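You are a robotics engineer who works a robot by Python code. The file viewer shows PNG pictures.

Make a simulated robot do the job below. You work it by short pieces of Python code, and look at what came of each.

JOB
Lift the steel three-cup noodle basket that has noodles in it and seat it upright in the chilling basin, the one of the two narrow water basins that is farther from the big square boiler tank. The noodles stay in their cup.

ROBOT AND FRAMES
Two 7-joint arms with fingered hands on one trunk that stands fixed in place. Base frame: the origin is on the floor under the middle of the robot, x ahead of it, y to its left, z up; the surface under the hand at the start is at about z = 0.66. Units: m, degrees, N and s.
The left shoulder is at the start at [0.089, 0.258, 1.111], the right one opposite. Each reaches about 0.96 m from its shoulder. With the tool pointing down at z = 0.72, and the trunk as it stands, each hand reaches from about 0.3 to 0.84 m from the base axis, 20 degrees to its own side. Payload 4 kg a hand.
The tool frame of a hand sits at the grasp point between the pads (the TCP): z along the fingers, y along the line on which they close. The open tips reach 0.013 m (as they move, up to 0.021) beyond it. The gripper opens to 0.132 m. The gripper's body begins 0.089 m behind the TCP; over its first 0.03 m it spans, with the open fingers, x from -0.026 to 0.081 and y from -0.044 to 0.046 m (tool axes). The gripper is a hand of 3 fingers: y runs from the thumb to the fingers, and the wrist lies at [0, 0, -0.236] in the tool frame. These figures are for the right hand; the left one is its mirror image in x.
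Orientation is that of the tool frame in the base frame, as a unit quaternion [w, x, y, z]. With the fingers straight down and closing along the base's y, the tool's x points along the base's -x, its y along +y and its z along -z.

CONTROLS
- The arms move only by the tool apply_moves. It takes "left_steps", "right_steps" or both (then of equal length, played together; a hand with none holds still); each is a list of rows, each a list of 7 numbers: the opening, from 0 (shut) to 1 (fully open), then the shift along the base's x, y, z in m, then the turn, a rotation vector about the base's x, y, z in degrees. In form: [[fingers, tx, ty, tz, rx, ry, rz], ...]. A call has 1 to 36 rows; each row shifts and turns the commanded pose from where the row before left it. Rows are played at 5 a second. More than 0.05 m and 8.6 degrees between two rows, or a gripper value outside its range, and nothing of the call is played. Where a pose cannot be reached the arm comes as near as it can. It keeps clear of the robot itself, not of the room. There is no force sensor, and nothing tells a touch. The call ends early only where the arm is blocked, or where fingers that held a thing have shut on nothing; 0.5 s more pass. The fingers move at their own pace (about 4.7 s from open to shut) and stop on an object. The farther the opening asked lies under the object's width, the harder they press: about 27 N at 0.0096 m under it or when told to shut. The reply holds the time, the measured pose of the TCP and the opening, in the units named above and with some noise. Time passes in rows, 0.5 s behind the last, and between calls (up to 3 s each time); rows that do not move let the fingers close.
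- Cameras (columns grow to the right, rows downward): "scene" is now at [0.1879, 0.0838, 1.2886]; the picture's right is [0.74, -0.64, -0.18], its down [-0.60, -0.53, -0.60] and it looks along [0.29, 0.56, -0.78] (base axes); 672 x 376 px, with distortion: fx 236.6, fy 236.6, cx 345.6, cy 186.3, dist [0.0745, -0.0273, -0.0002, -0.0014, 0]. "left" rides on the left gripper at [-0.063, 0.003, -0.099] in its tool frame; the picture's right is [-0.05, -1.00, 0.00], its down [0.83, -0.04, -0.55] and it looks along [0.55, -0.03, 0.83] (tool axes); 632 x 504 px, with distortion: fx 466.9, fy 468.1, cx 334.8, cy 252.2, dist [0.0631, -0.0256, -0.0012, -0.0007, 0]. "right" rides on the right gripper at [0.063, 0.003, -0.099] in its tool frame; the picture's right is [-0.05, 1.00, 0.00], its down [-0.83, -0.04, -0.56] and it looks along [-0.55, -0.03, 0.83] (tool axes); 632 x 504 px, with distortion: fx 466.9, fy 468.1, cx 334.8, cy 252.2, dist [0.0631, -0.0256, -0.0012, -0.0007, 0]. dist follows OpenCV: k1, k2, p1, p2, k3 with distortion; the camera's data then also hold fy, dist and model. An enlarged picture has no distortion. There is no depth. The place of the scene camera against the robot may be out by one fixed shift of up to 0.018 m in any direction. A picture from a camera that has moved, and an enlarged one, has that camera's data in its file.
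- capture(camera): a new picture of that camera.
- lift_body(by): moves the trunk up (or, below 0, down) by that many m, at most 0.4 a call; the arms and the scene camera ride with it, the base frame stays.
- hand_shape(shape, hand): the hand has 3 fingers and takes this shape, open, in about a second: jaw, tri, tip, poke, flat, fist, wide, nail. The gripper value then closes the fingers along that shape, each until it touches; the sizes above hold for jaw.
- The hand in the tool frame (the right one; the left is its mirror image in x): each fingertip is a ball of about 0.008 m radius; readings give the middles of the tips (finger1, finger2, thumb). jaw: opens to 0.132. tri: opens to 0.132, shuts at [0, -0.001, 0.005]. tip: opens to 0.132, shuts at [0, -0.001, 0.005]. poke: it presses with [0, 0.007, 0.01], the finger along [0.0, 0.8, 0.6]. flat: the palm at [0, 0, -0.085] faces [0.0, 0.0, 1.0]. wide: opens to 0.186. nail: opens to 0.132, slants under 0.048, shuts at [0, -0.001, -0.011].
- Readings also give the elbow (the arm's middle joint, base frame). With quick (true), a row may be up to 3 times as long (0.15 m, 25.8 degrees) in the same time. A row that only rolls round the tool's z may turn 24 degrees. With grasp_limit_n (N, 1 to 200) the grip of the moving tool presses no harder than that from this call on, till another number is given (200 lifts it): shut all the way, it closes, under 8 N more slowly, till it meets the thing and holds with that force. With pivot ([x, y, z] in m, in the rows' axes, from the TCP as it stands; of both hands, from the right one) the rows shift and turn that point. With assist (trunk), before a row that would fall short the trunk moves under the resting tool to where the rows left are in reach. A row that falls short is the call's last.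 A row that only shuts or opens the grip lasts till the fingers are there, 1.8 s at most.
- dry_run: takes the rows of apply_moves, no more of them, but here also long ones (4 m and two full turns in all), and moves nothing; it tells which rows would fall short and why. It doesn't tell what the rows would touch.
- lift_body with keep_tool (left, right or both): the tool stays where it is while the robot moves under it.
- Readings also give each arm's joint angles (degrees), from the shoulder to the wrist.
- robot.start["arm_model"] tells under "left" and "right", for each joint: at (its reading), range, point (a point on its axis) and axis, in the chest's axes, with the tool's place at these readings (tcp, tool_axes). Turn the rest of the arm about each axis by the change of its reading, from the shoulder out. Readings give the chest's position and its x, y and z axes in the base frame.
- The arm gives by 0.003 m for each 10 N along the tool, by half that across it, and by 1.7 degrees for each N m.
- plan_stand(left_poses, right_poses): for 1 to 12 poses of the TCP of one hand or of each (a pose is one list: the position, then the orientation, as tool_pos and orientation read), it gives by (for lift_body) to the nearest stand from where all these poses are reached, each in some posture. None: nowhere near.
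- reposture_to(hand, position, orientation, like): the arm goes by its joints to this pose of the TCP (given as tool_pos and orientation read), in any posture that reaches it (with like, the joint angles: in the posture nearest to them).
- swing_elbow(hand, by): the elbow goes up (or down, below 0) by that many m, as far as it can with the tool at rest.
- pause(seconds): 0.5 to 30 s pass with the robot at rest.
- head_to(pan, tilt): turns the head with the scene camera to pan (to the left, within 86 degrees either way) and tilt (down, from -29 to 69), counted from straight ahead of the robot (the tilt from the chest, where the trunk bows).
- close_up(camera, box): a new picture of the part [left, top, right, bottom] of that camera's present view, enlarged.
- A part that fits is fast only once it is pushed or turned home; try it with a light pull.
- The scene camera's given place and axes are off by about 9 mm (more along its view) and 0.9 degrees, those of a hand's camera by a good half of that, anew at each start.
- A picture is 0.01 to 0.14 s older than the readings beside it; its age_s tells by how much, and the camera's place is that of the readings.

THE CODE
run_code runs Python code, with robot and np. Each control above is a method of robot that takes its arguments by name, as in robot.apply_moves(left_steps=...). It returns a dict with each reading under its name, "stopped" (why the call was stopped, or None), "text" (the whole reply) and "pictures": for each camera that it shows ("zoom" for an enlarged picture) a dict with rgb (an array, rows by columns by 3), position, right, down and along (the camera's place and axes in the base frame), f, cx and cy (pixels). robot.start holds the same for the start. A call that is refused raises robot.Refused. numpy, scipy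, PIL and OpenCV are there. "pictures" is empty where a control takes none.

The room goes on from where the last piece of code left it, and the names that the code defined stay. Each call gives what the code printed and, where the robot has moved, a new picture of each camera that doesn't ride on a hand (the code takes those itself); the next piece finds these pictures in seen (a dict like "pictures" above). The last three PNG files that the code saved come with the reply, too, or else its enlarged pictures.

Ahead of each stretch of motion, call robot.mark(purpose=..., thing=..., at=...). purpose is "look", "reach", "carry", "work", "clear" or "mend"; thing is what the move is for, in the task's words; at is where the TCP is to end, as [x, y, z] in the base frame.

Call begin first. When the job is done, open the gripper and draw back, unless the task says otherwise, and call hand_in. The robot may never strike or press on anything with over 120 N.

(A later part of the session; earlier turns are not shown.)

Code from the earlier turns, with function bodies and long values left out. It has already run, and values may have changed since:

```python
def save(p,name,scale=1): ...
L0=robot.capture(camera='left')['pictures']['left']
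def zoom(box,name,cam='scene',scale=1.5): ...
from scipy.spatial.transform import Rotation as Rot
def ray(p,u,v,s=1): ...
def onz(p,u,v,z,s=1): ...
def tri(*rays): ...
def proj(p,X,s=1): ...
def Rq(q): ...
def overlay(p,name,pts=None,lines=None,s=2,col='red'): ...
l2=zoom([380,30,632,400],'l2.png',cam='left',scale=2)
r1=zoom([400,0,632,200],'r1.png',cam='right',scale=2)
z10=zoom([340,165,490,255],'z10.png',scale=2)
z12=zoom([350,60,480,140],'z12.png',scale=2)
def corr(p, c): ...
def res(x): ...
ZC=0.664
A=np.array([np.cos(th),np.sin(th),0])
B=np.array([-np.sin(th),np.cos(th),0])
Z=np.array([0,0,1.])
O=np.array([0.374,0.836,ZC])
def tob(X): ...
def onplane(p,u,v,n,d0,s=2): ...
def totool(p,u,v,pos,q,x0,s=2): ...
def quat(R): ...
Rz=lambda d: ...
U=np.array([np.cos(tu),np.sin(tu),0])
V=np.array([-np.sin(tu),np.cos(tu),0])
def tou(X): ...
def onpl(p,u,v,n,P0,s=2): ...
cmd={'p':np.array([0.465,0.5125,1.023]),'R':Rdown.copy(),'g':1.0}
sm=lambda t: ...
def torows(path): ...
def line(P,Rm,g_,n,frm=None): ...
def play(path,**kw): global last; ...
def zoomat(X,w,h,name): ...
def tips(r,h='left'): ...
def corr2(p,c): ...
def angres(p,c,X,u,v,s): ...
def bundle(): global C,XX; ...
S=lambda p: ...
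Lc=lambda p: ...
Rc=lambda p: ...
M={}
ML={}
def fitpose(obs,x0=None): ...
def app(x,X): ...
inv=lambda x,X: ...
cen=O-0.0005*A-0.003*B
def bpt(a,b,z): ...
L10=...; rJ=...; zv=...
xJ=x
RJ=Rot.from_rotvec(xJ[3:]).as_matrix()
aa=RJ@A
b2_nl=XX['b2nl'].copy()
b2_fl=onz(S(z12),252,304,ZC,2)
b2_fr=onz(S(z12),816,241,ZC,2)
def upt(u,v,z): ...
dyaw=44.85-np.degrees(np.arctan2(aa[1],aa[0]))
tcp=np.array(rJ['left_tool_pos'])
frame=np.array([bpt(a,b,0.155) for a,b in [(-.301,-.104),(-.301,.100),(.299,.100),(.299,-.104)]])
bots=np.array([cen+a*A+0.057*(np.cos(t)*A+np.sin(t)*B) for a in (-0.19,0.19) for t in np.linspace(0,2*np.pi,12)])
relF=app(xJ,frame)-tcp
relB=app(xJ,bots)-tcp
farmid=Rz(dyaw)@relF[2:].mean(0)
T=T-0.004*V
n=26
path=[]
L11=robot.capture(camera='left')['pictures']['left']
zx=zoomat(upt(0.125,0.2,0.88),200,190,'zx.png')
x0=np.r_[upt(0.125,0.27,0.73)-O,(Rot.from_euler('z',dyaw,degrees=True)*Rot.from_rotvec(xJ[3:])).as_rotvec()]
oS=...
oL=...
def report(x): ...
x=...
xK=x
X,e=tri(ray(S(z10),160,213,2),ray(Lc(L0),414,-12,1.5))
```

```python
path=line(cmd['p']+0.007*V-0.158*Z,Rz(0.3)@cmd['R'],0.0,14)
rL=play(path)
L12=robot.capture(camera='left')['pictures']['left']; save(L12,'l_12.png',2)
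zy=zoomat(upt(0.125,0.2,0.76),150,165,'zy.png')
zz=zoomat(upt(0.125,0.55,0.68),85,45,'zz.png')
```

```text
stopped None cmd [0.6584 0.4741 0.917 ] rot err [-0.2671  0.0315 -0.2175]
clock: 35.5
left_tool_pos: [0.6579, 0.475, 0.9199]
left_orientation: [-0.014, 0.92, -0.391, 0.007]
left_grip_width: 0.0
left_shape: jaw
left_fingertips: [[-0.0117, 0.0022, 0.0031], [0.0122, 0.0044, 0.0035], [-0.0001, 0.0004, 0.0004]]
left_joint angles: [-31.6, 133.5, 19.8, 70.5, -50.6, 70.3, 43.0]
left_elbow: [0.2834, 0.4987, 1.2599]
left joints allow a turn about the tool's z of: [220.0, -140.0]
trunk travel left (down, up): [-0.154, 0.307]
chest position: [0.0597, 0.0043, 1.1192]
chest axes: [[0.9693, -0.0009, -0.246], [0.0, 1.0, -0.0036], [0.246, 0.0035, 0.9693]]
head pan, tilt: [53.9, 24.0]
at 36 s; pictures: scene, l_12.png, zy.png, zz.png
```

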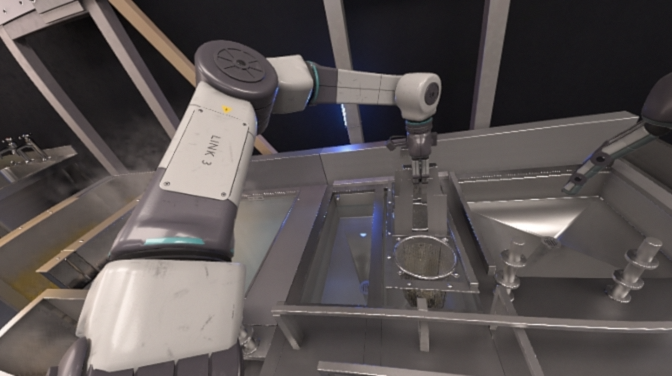

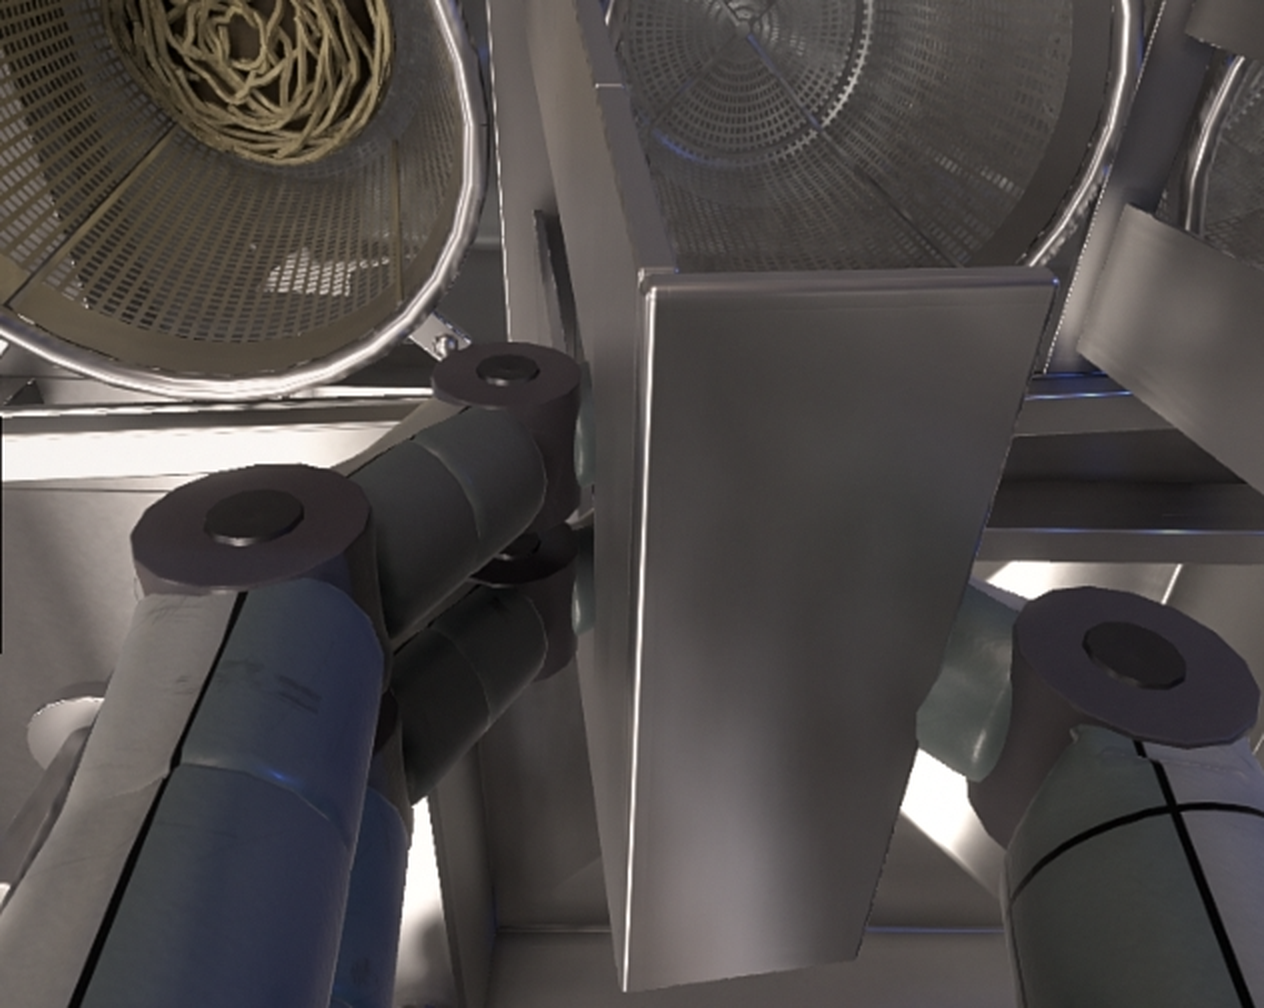

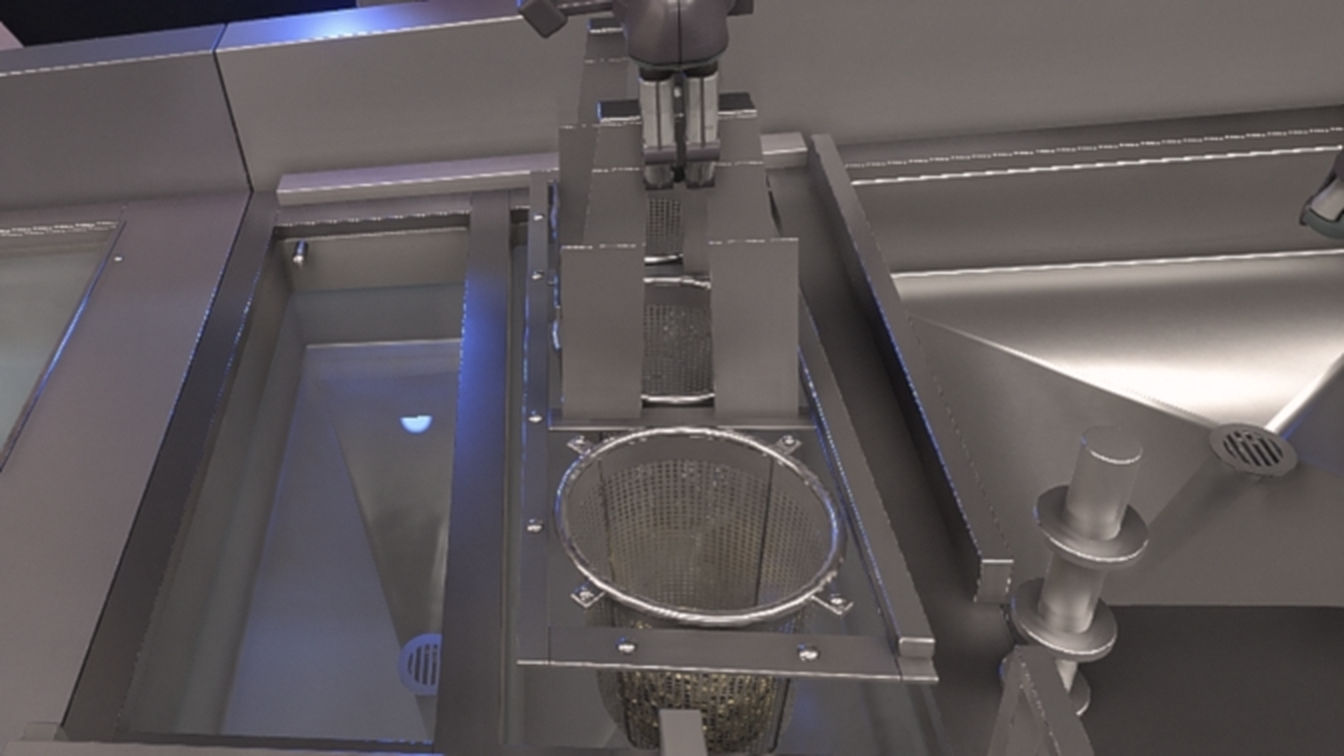

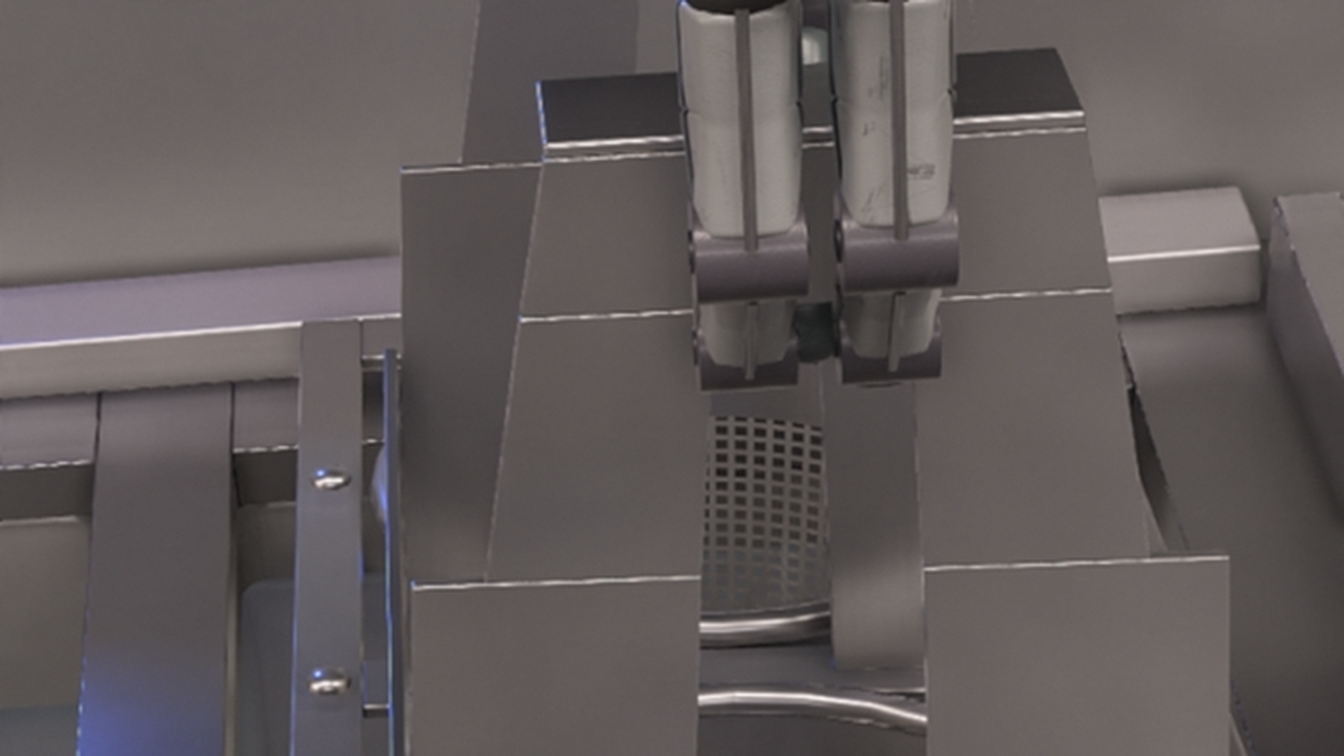

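```python
oS=[(S(zy),M[n],u,v) for n,(u,v) in dict(rLf=(627,647),rLn=(808,654),cLf=(518,661),cLn=(938,679)).items()]+[(S(zz),M['cRf'],302,322),(S(zz),XX['tab_fl'],545,146),(S(zz),XX['tab_nl'],1083,113)]
oL=[(Lc(L12),ML[n],u,v) for n,(u,v) in dict(bot=(742,32),tfl=(651,292),tfr=(1055,286),tnl=(625,991),tnr=(856,959),st1=(609,86)).items()]+[(Lc(L12),XX['rivLc'],446,345)]
for o in (oS,oL,oS+oL):
    x=fitpose(o,xK);report(x)
xL=x
print('far edge',tou(onz(S(zz),233,453,ZC,2)),'ledge',tou(onz(S(zz),232,384,ZC,2)),'near edge',tou(onz(S(zy),118,731,ZC,2)),tou(onz(S(zy),436,742,ZC,2)))
print(tou(rL['left_tool_pos']),inv(xL,rL['left_tool_pos']))
zz2=zoomat(upt(0.05,0.0,0.69),170,70,'zz2.png')
```

```text
max res 1.4
heading 44.89 droop 7.6 roll 1.75
[[ 0.2247 -0.0177  0.7651]
 [ 0.0208 -0.017   0.7713]
 [ 0.0203  0.5777  0.6919]
 [ 0.2242  0.577   0.6857]]
[0.0622 0.0174 0.5422] [0.1753 0.5048 0.6077]
max res 294.74
heading 52.55 droop 2.77 roll 1.57
[[ 0.2114  0.0038  0.8993]
 [ 0.0093 -0.0233  0.9049]
 [-0.071   0.5706  0.8759]
 [ 0.1311  0.5977  0.8703]]
[-0.0123  0.0355  0.7204] [0.1503 0.5244 0.745 ]
max res 283.68
heading 51.48 droop 2.42 roll 0.63
[[ 0.2098  0.0003  0.8969]
 [ 0.0071 -0.0232  0.8992]
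 [-0.062   0.5723  0.8739]
 [ 0.1406  0.5957  0.8716]]
[-0.0032  0.0355  0.7201] [0.1527 0.5253 0.741 ]
far edge [-0.0017  0.5563  0.664 ] ledge [-0.0025  0.5923  0.664 ] near edge [-0.2481 -0.0014  0.664 ] [-0.0394 -0.0009  0.664 ]
[0.1277 0.2256 0.9199] [-0.0689 -0.0481  0.1872]
at 36 s; pictures: zz2.png
```

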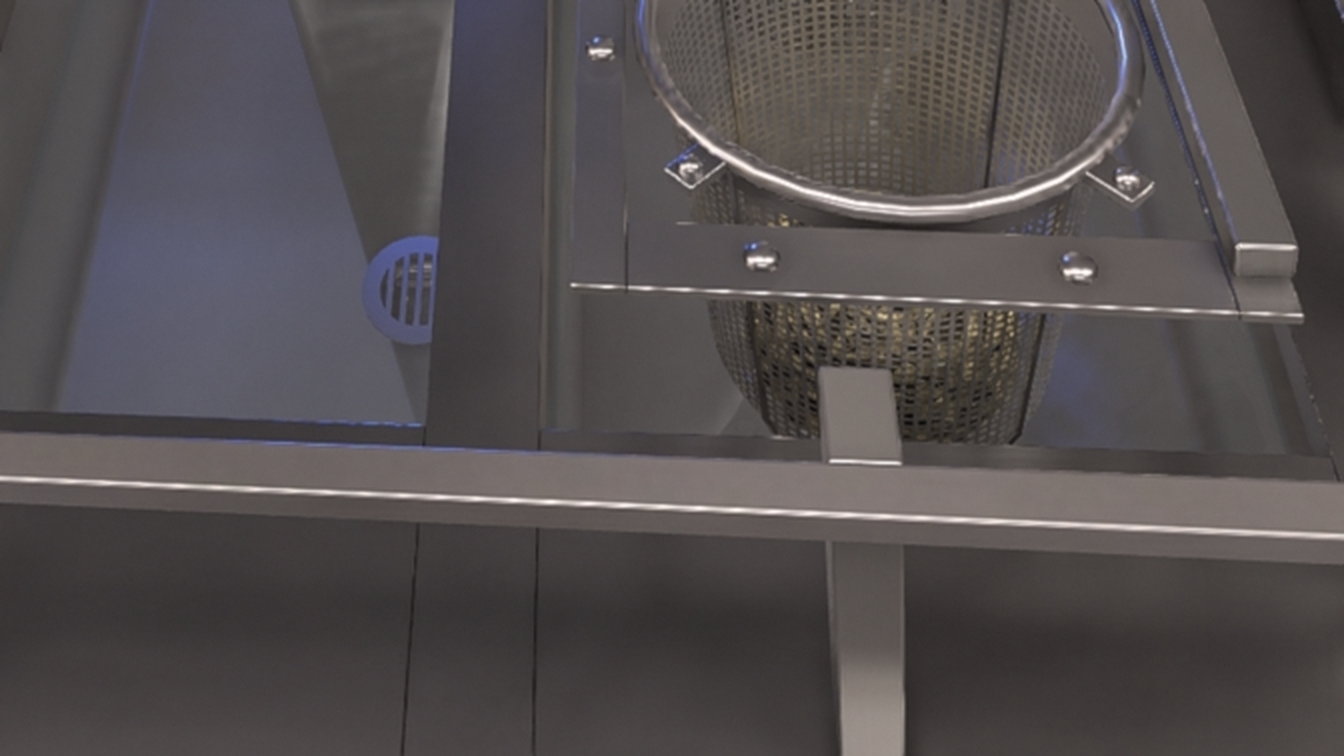

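```python
xL=fitpose(oS+oL,fitpose(oS,xK));report(xL)
RL=Rot.from_rotvec(xL[3:]).as_matrix();tcp=np.array(rL['left_tool_pos']);print(inv(xL,tcp))
piv=app(xL,frame[2:]).mean(0);droop=-np.arcsin((RL@A)[2])
pivT=upt(0.1235,0.578,ZC+0.001);offL=tcp-cmd['p']
print(tou(piv),np.degrees(droop))
assert np.linalg.norm((pivT-piv)[:2])<0.007 and 6<np.degrees(droop)<9
n=16;path=[]
for i in range(1,n+1):
    t=i/n;d=sm(t/0.4);s=sm((t-0.22)/0.72);Rr=Rot.from_rotvec(U*droop*s).as_matrix()
    P=piv+(pivT-piv)*d+Rr@(tcp-piv)-offL-Z*0.005*sm((t-0.7)/0.3)
    path.append((0.0,P,Rr@cmd['R']))
print(tou(path[-1][1]))
d=robot.dry_run(left_steps=torows(path))['text'];print(d)
if d.startswith('every'):
    rM=play(path)
    L13=robot.capture(camera='left')['pictures']['left']; save(L13,'l_13.png',2)
    zA=zoomat(upt(0.125,0.15,0.72),150,175,'zA.png')
    zB=zoomat(upt(0.125,0.53,0.67),85,45,'zB.png')
```

```text
max res 1.4
max res 3.27
heading 44.83 droop 7.57 roll 1.66
[[ 0.2257 -0.017   0.766 ]
 [ 0.0218 -0.0161  0.7719]
 [ 0.022   0.5786  0.6928]
 [ 0.2259  0.5778  0.6869]]
[0.0638 0.0183 0.5432] [0.1768 0.5057 0.6085]
[-0.0808 -0.0005  0.3366]
[0.1239 0.5782 0.6899] 7.5743729917268565
[0.1282 0.1979 0.8386]
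every row is in reach
left fingertips at the last pose, as now bent (base frame): [[0.627, 0.462, 0.838], [0.643, 0.444, 0.837], [0.637, 0.455, 0.841]]
stopped None cmd [0.6386 0.455  0.8386] rot err [-0.0432  0.3017  0.0259]
clock: 39.0
left_tool_pos: [0.6363, 0.4533, 0.8425]
left_orientation: [-0.076, 0.918, -0.388, 0.029]
left_grip_width: 0.0
left_shape: jaw
left_fingertips: [[-0.0117, 0.0022, 0.0031], [0.012, 0.0038, 0.0032], [0.0004, 0.0006, -0.0004]]
left_joint angles: [-32.2, 132.6, 16.7, 83.2, -62.0, 55.6, 56.1]
left_elbow: [0.2796, 0.5036, 1.2564]
left joints allow a turn about the tool's z of: [230.0, -120.0]
trunk travel left (down, up): [-0.154, 0.307]
chest position: [0.0573, 0.0034, 1.1192]
chest axes: [[0.9697, -0.0006, -0.2445], [-0.0001, 1.0, -0.003], [0.2445, 0.0029, 0.9697]]
head pan, tilt: [53.9, 24.0]
at 39 s; pictures: scene, l_13.png, zA.png, zB.png
```

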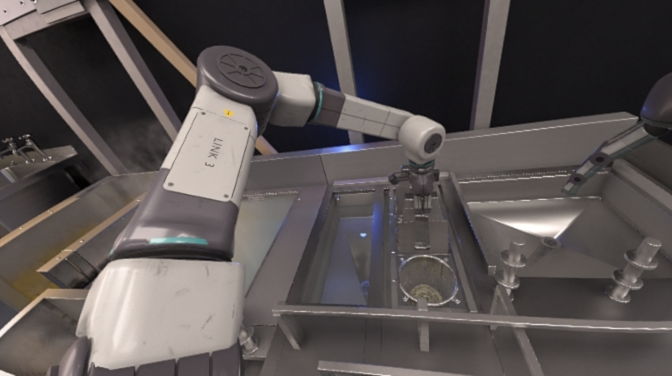

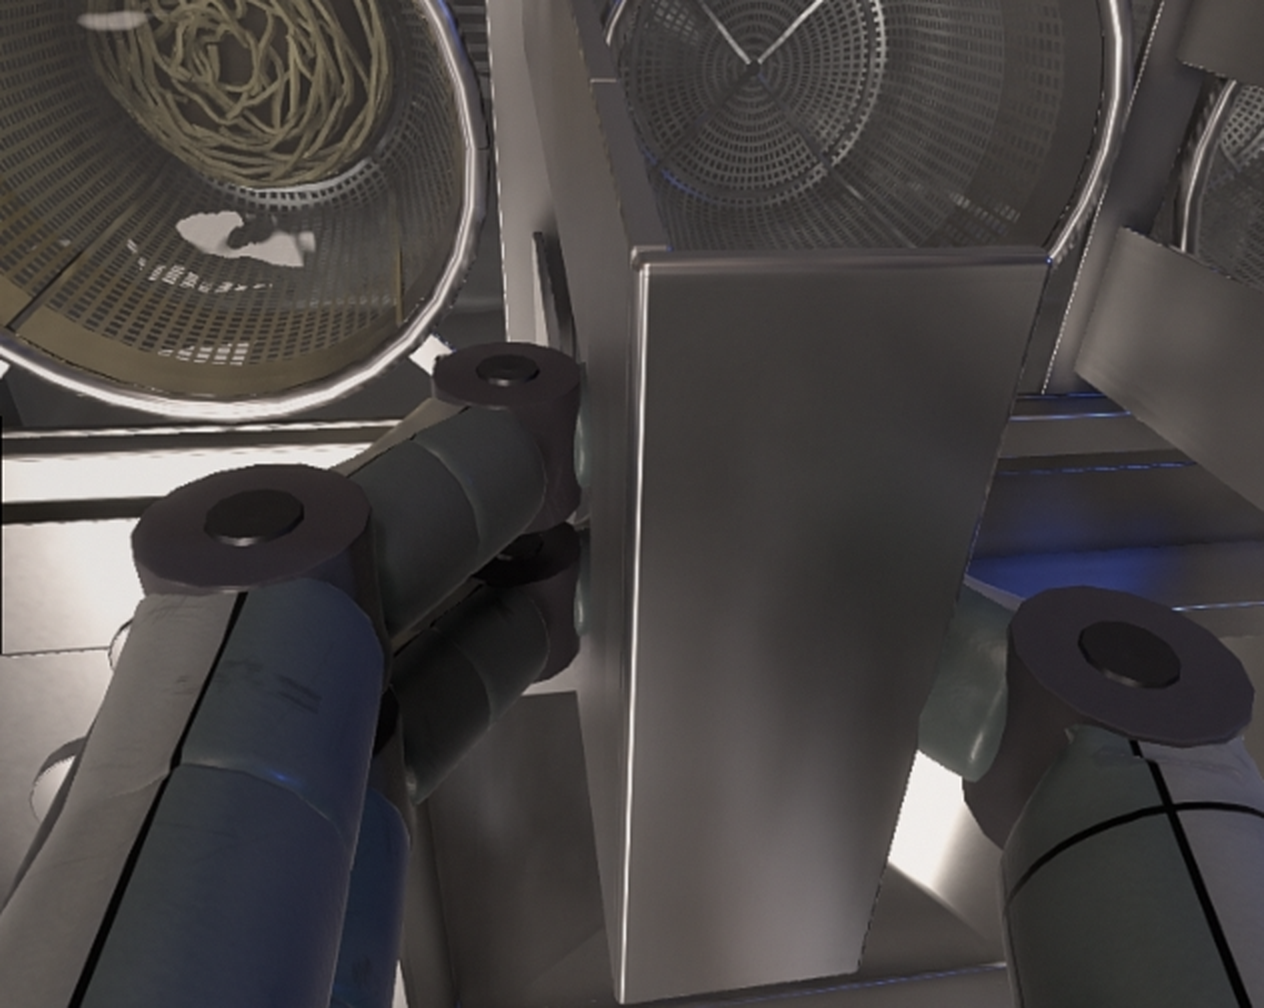

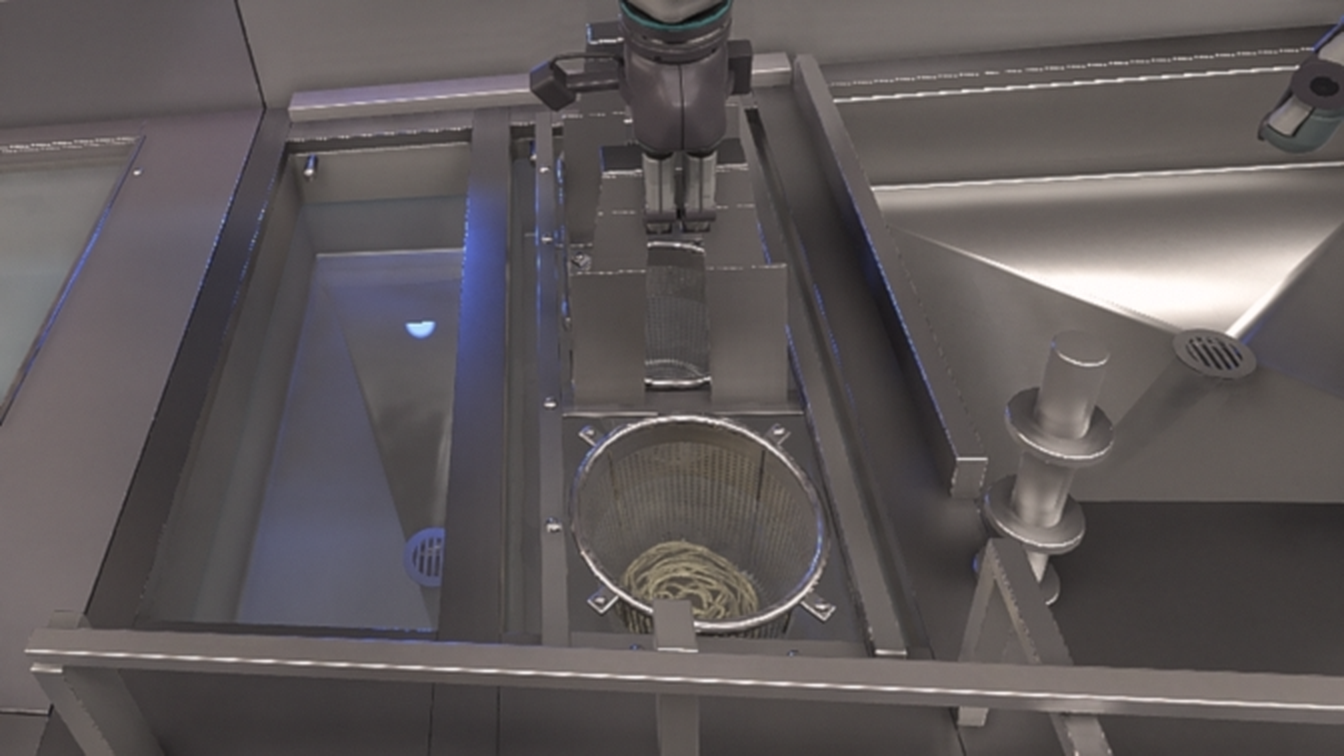

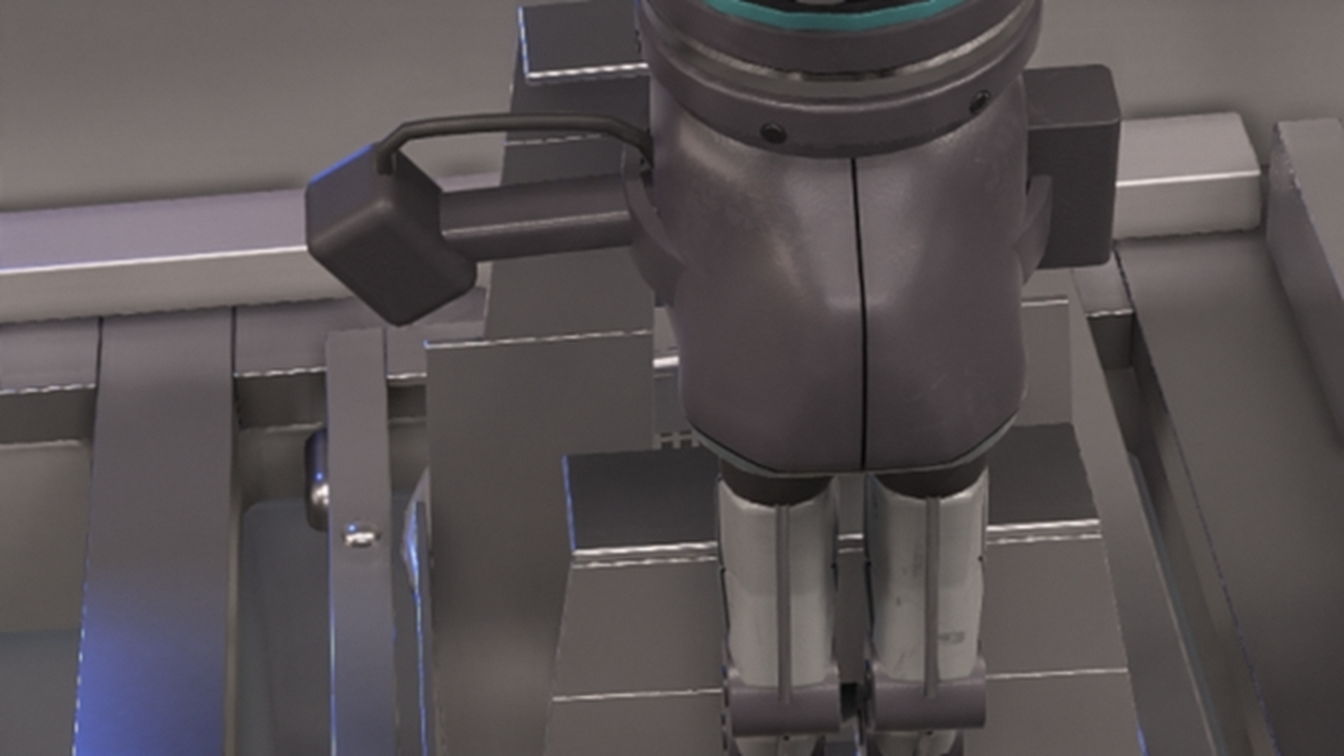

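```python
oS=[(S(zB),M['cRf'],326,333),(S(zB),XX['tab_fl'],573,552),(S(zB),XX['tab_nl'],1099,522),(S(zB),XX['tab_fr'],565,456),(S(zB),XX['tab_nr'],1070,423),(S(zB),M['tRfl'],526,74),(S(zA),ML['Lnl'],820,607),(S(zA),ML['Lfr'],590,434),(S(zA),XX['rivLc'],778,432)]
oL=[(Lc(L13),ML[n],u,v) for n,(u,v) in dict(tfl=(641,268),tfr=(1048,264),tnl=(622,1003),tnr=(858,972),st1=(603,80)).items()]
x0=np.r_[upt(0.125,0.278,0.51)-O,0,0,np.radians(67.2)]
x=fitpose(oS,x0);report(x)
xM=fitpose(oS+oL,x);report(xM)
print(inv(xM,rM['left_tool_pos']),[inv(xM,t) for t in tips(rM)],tou(rM['left_tool_pos']))
print(tou(app(xM,XX['tab_fl'])),tou(app(xM,XX['tab_fr'])),tou(app(xM,M['tRfl'])))
```

```text
max res 1.46
heading 45.1 droop -0.08 roll 0.15
[[ 0.2293 -0.0275  0.6645]
 [ 0.0253 -0.0284  0.665 ]
 [ 0.0227  0.5716  0.6658]
 [ 0.2267  0.5725  0.6653]]
[0.0694 0.028  0.5097] [0.1839 0.5197 0.5106]
max res 2.38
heading 45.26 droop 0.16 roll 0.65
[[ 0.2299 -0.0238  0.6622]
 [ 0.0259 -0.0252  0.6645]
 [ 0.0217  0.5748  0.6629]
 [ 0.2257  0.5762  0.6606]]
[0.0673 0.0308 0.5064] [0.1829 0.5226 0.5087]
[-0.082  -0.0014  0.3347] [array([-0.0834,  0.0103,  0.3312]), array([-0.0854, -0.0134,  0.331 ]), array([-0.0826, -0.0018,  0.335 ])] [0.1278 0.195  0.8425]
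[0.0852 0.1807 0.887 ] [0.0853 0.2087 0.8865] [0.0876 0.343  0.8862]
at 39 s; pictures: none, as the robot has not moved
```

```python
p_,R_=cmd['p'].copy(),cmd['R'].copy()
n=10;path=[(0.52,p_,R_)]
for i in range(1,n+1):
    t=i/n
    path.append((0.52+0.48*t,p_+Z*0.19*sm(t)-V*0.05*sm((t-0.45)/0.55),Rot.from_rotvec(-U*np.radians(9.5)*sm(t)).as_matrix()@R_))
d=robot.dry_run(left_steps=torows(path))['text'];print(d)
if d.startswith('every'):
    robot.mark(purpose='clear',thing='steel three-cup noodle basket',at=[float(x) for x in path[-1][1]])
    rN=play(path)
    L14=robot.capture(camera='left')['pictures']['left']; save(L14,'l_14.png',2)
    zC=zoomat(upt(0.125,0.15,0.72),150,175,'zC.png')
    zD=zoomat(upt(0.125,0.53,0.67),85,45,'zD.png')
```

```text
every row is in reach
left fingertips at the last pose, as now bent (base frame): [[0.591, 0.426, 1.028], [0.607, 0.408, 1.028], [0.601, 0.419, 1.031]]
stopped None cmd [0.6032 0.4198 1.0286] rot err [ 0.0729  0.0885 -0.0637]
clock: 43.7
left_tool_pos: [0.6029, 0.4197, 1.0305]
left_orientation: [-0.001, 0.921, -0.39, -0.001]
left_grip_width: 0.1319
left_shape: jaw
left_fingertips: [[-0.012, 0.0738, 0.0047], [0.0116, 0.0742, 0.0048], [-0.0004, -0.0753, 0.0036]]
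left_joint angles: [-15.2, 133.5, 19.2, 81.0, -50.5, 81.1, 50.5]
left_elbow: [0.2325, 0.4988, 1.309]
left joints allow a turn about the tool's z of: [230.0, -130.0]
trunk travel left (down, up): [-0.154, 0.307]
chest position: [0.0563, 0.0024, 1.1205]
chest axes: [[0.9699, -0.0005, -0.2433], [0.0, 1.0, -0.0021], [0.2433, 0.002, 0.9699]]
head pan, tilt: [53.9, 24.0]
at 44 s; pictures: scene, l_14.png, zC.png, zD.png
```

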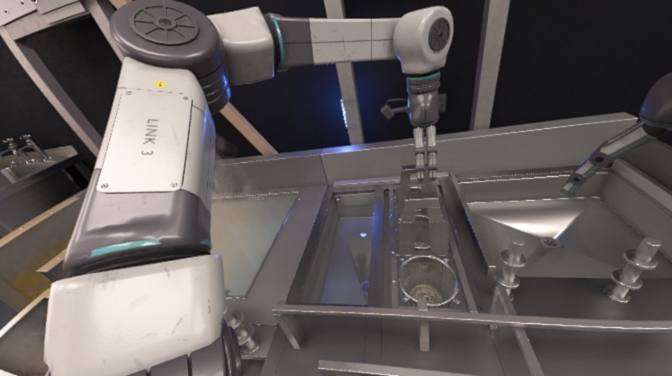

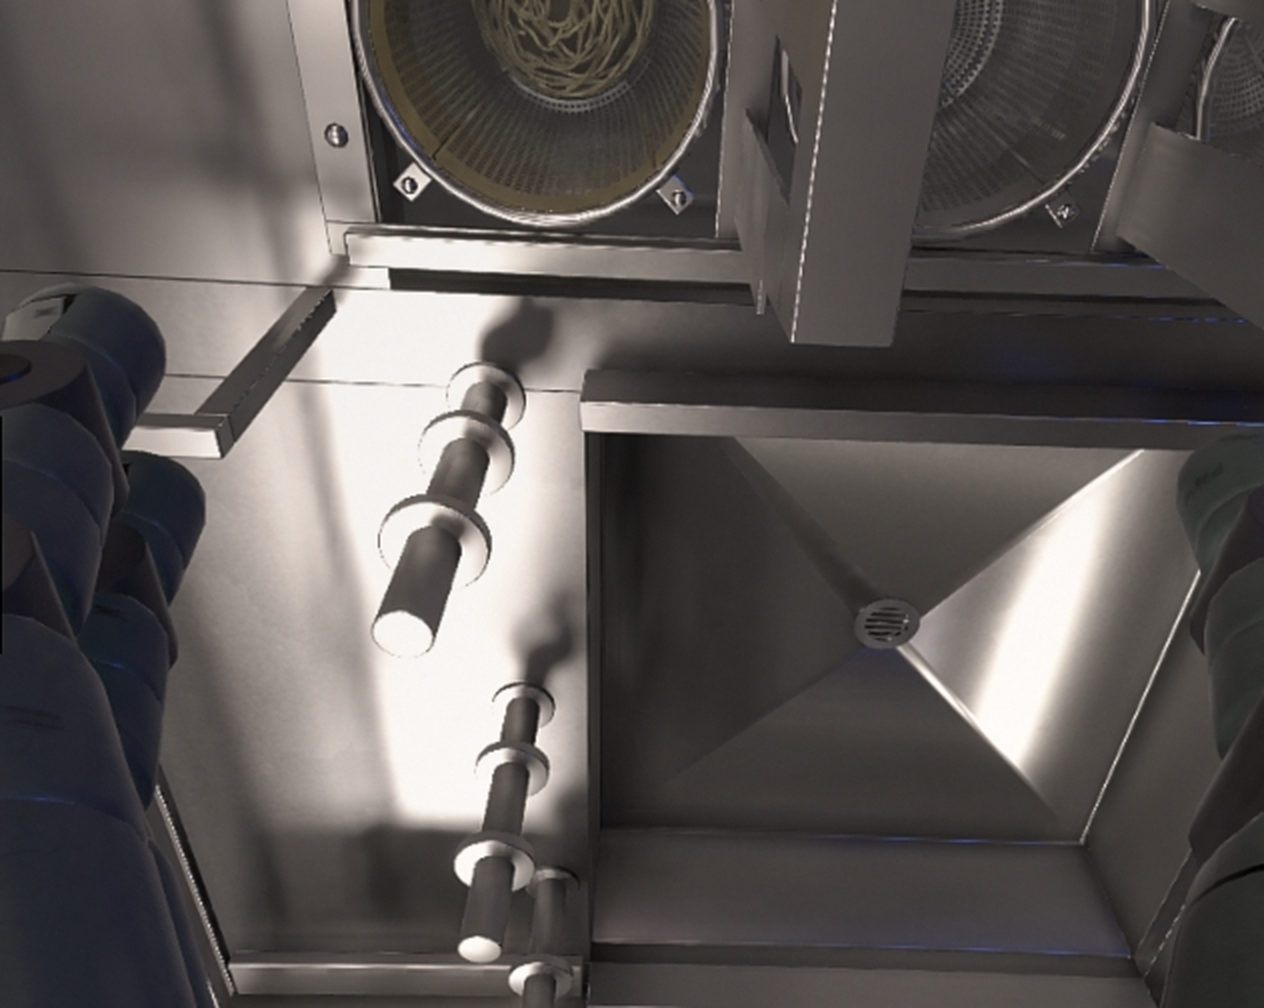

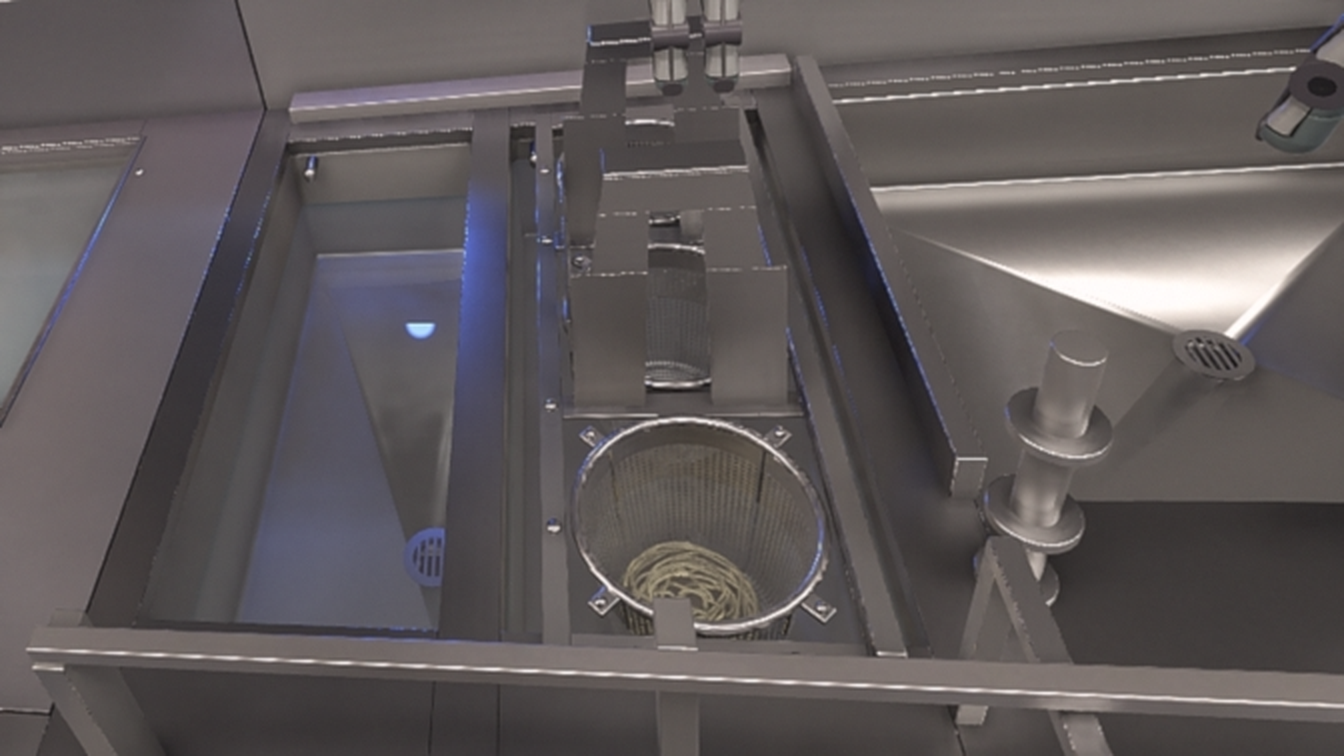

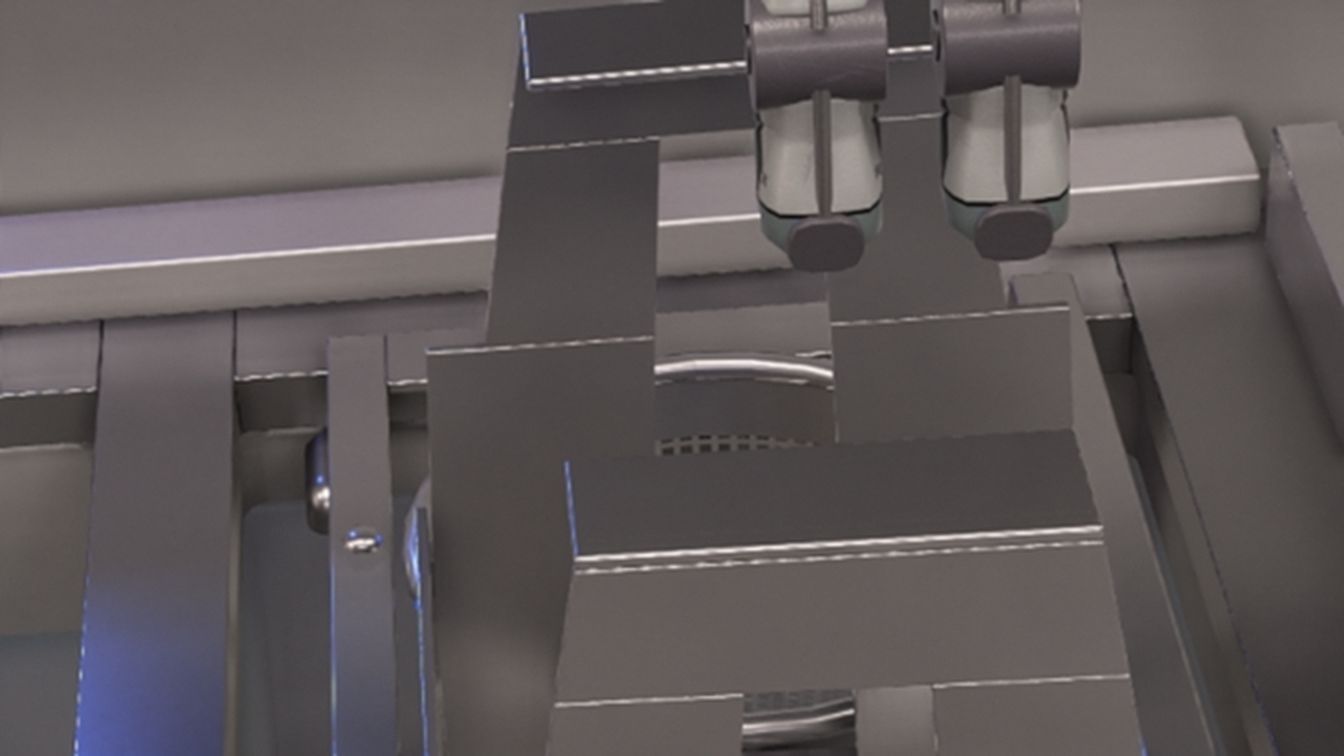

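Request:
hand_in()

```text
Handed in.
```

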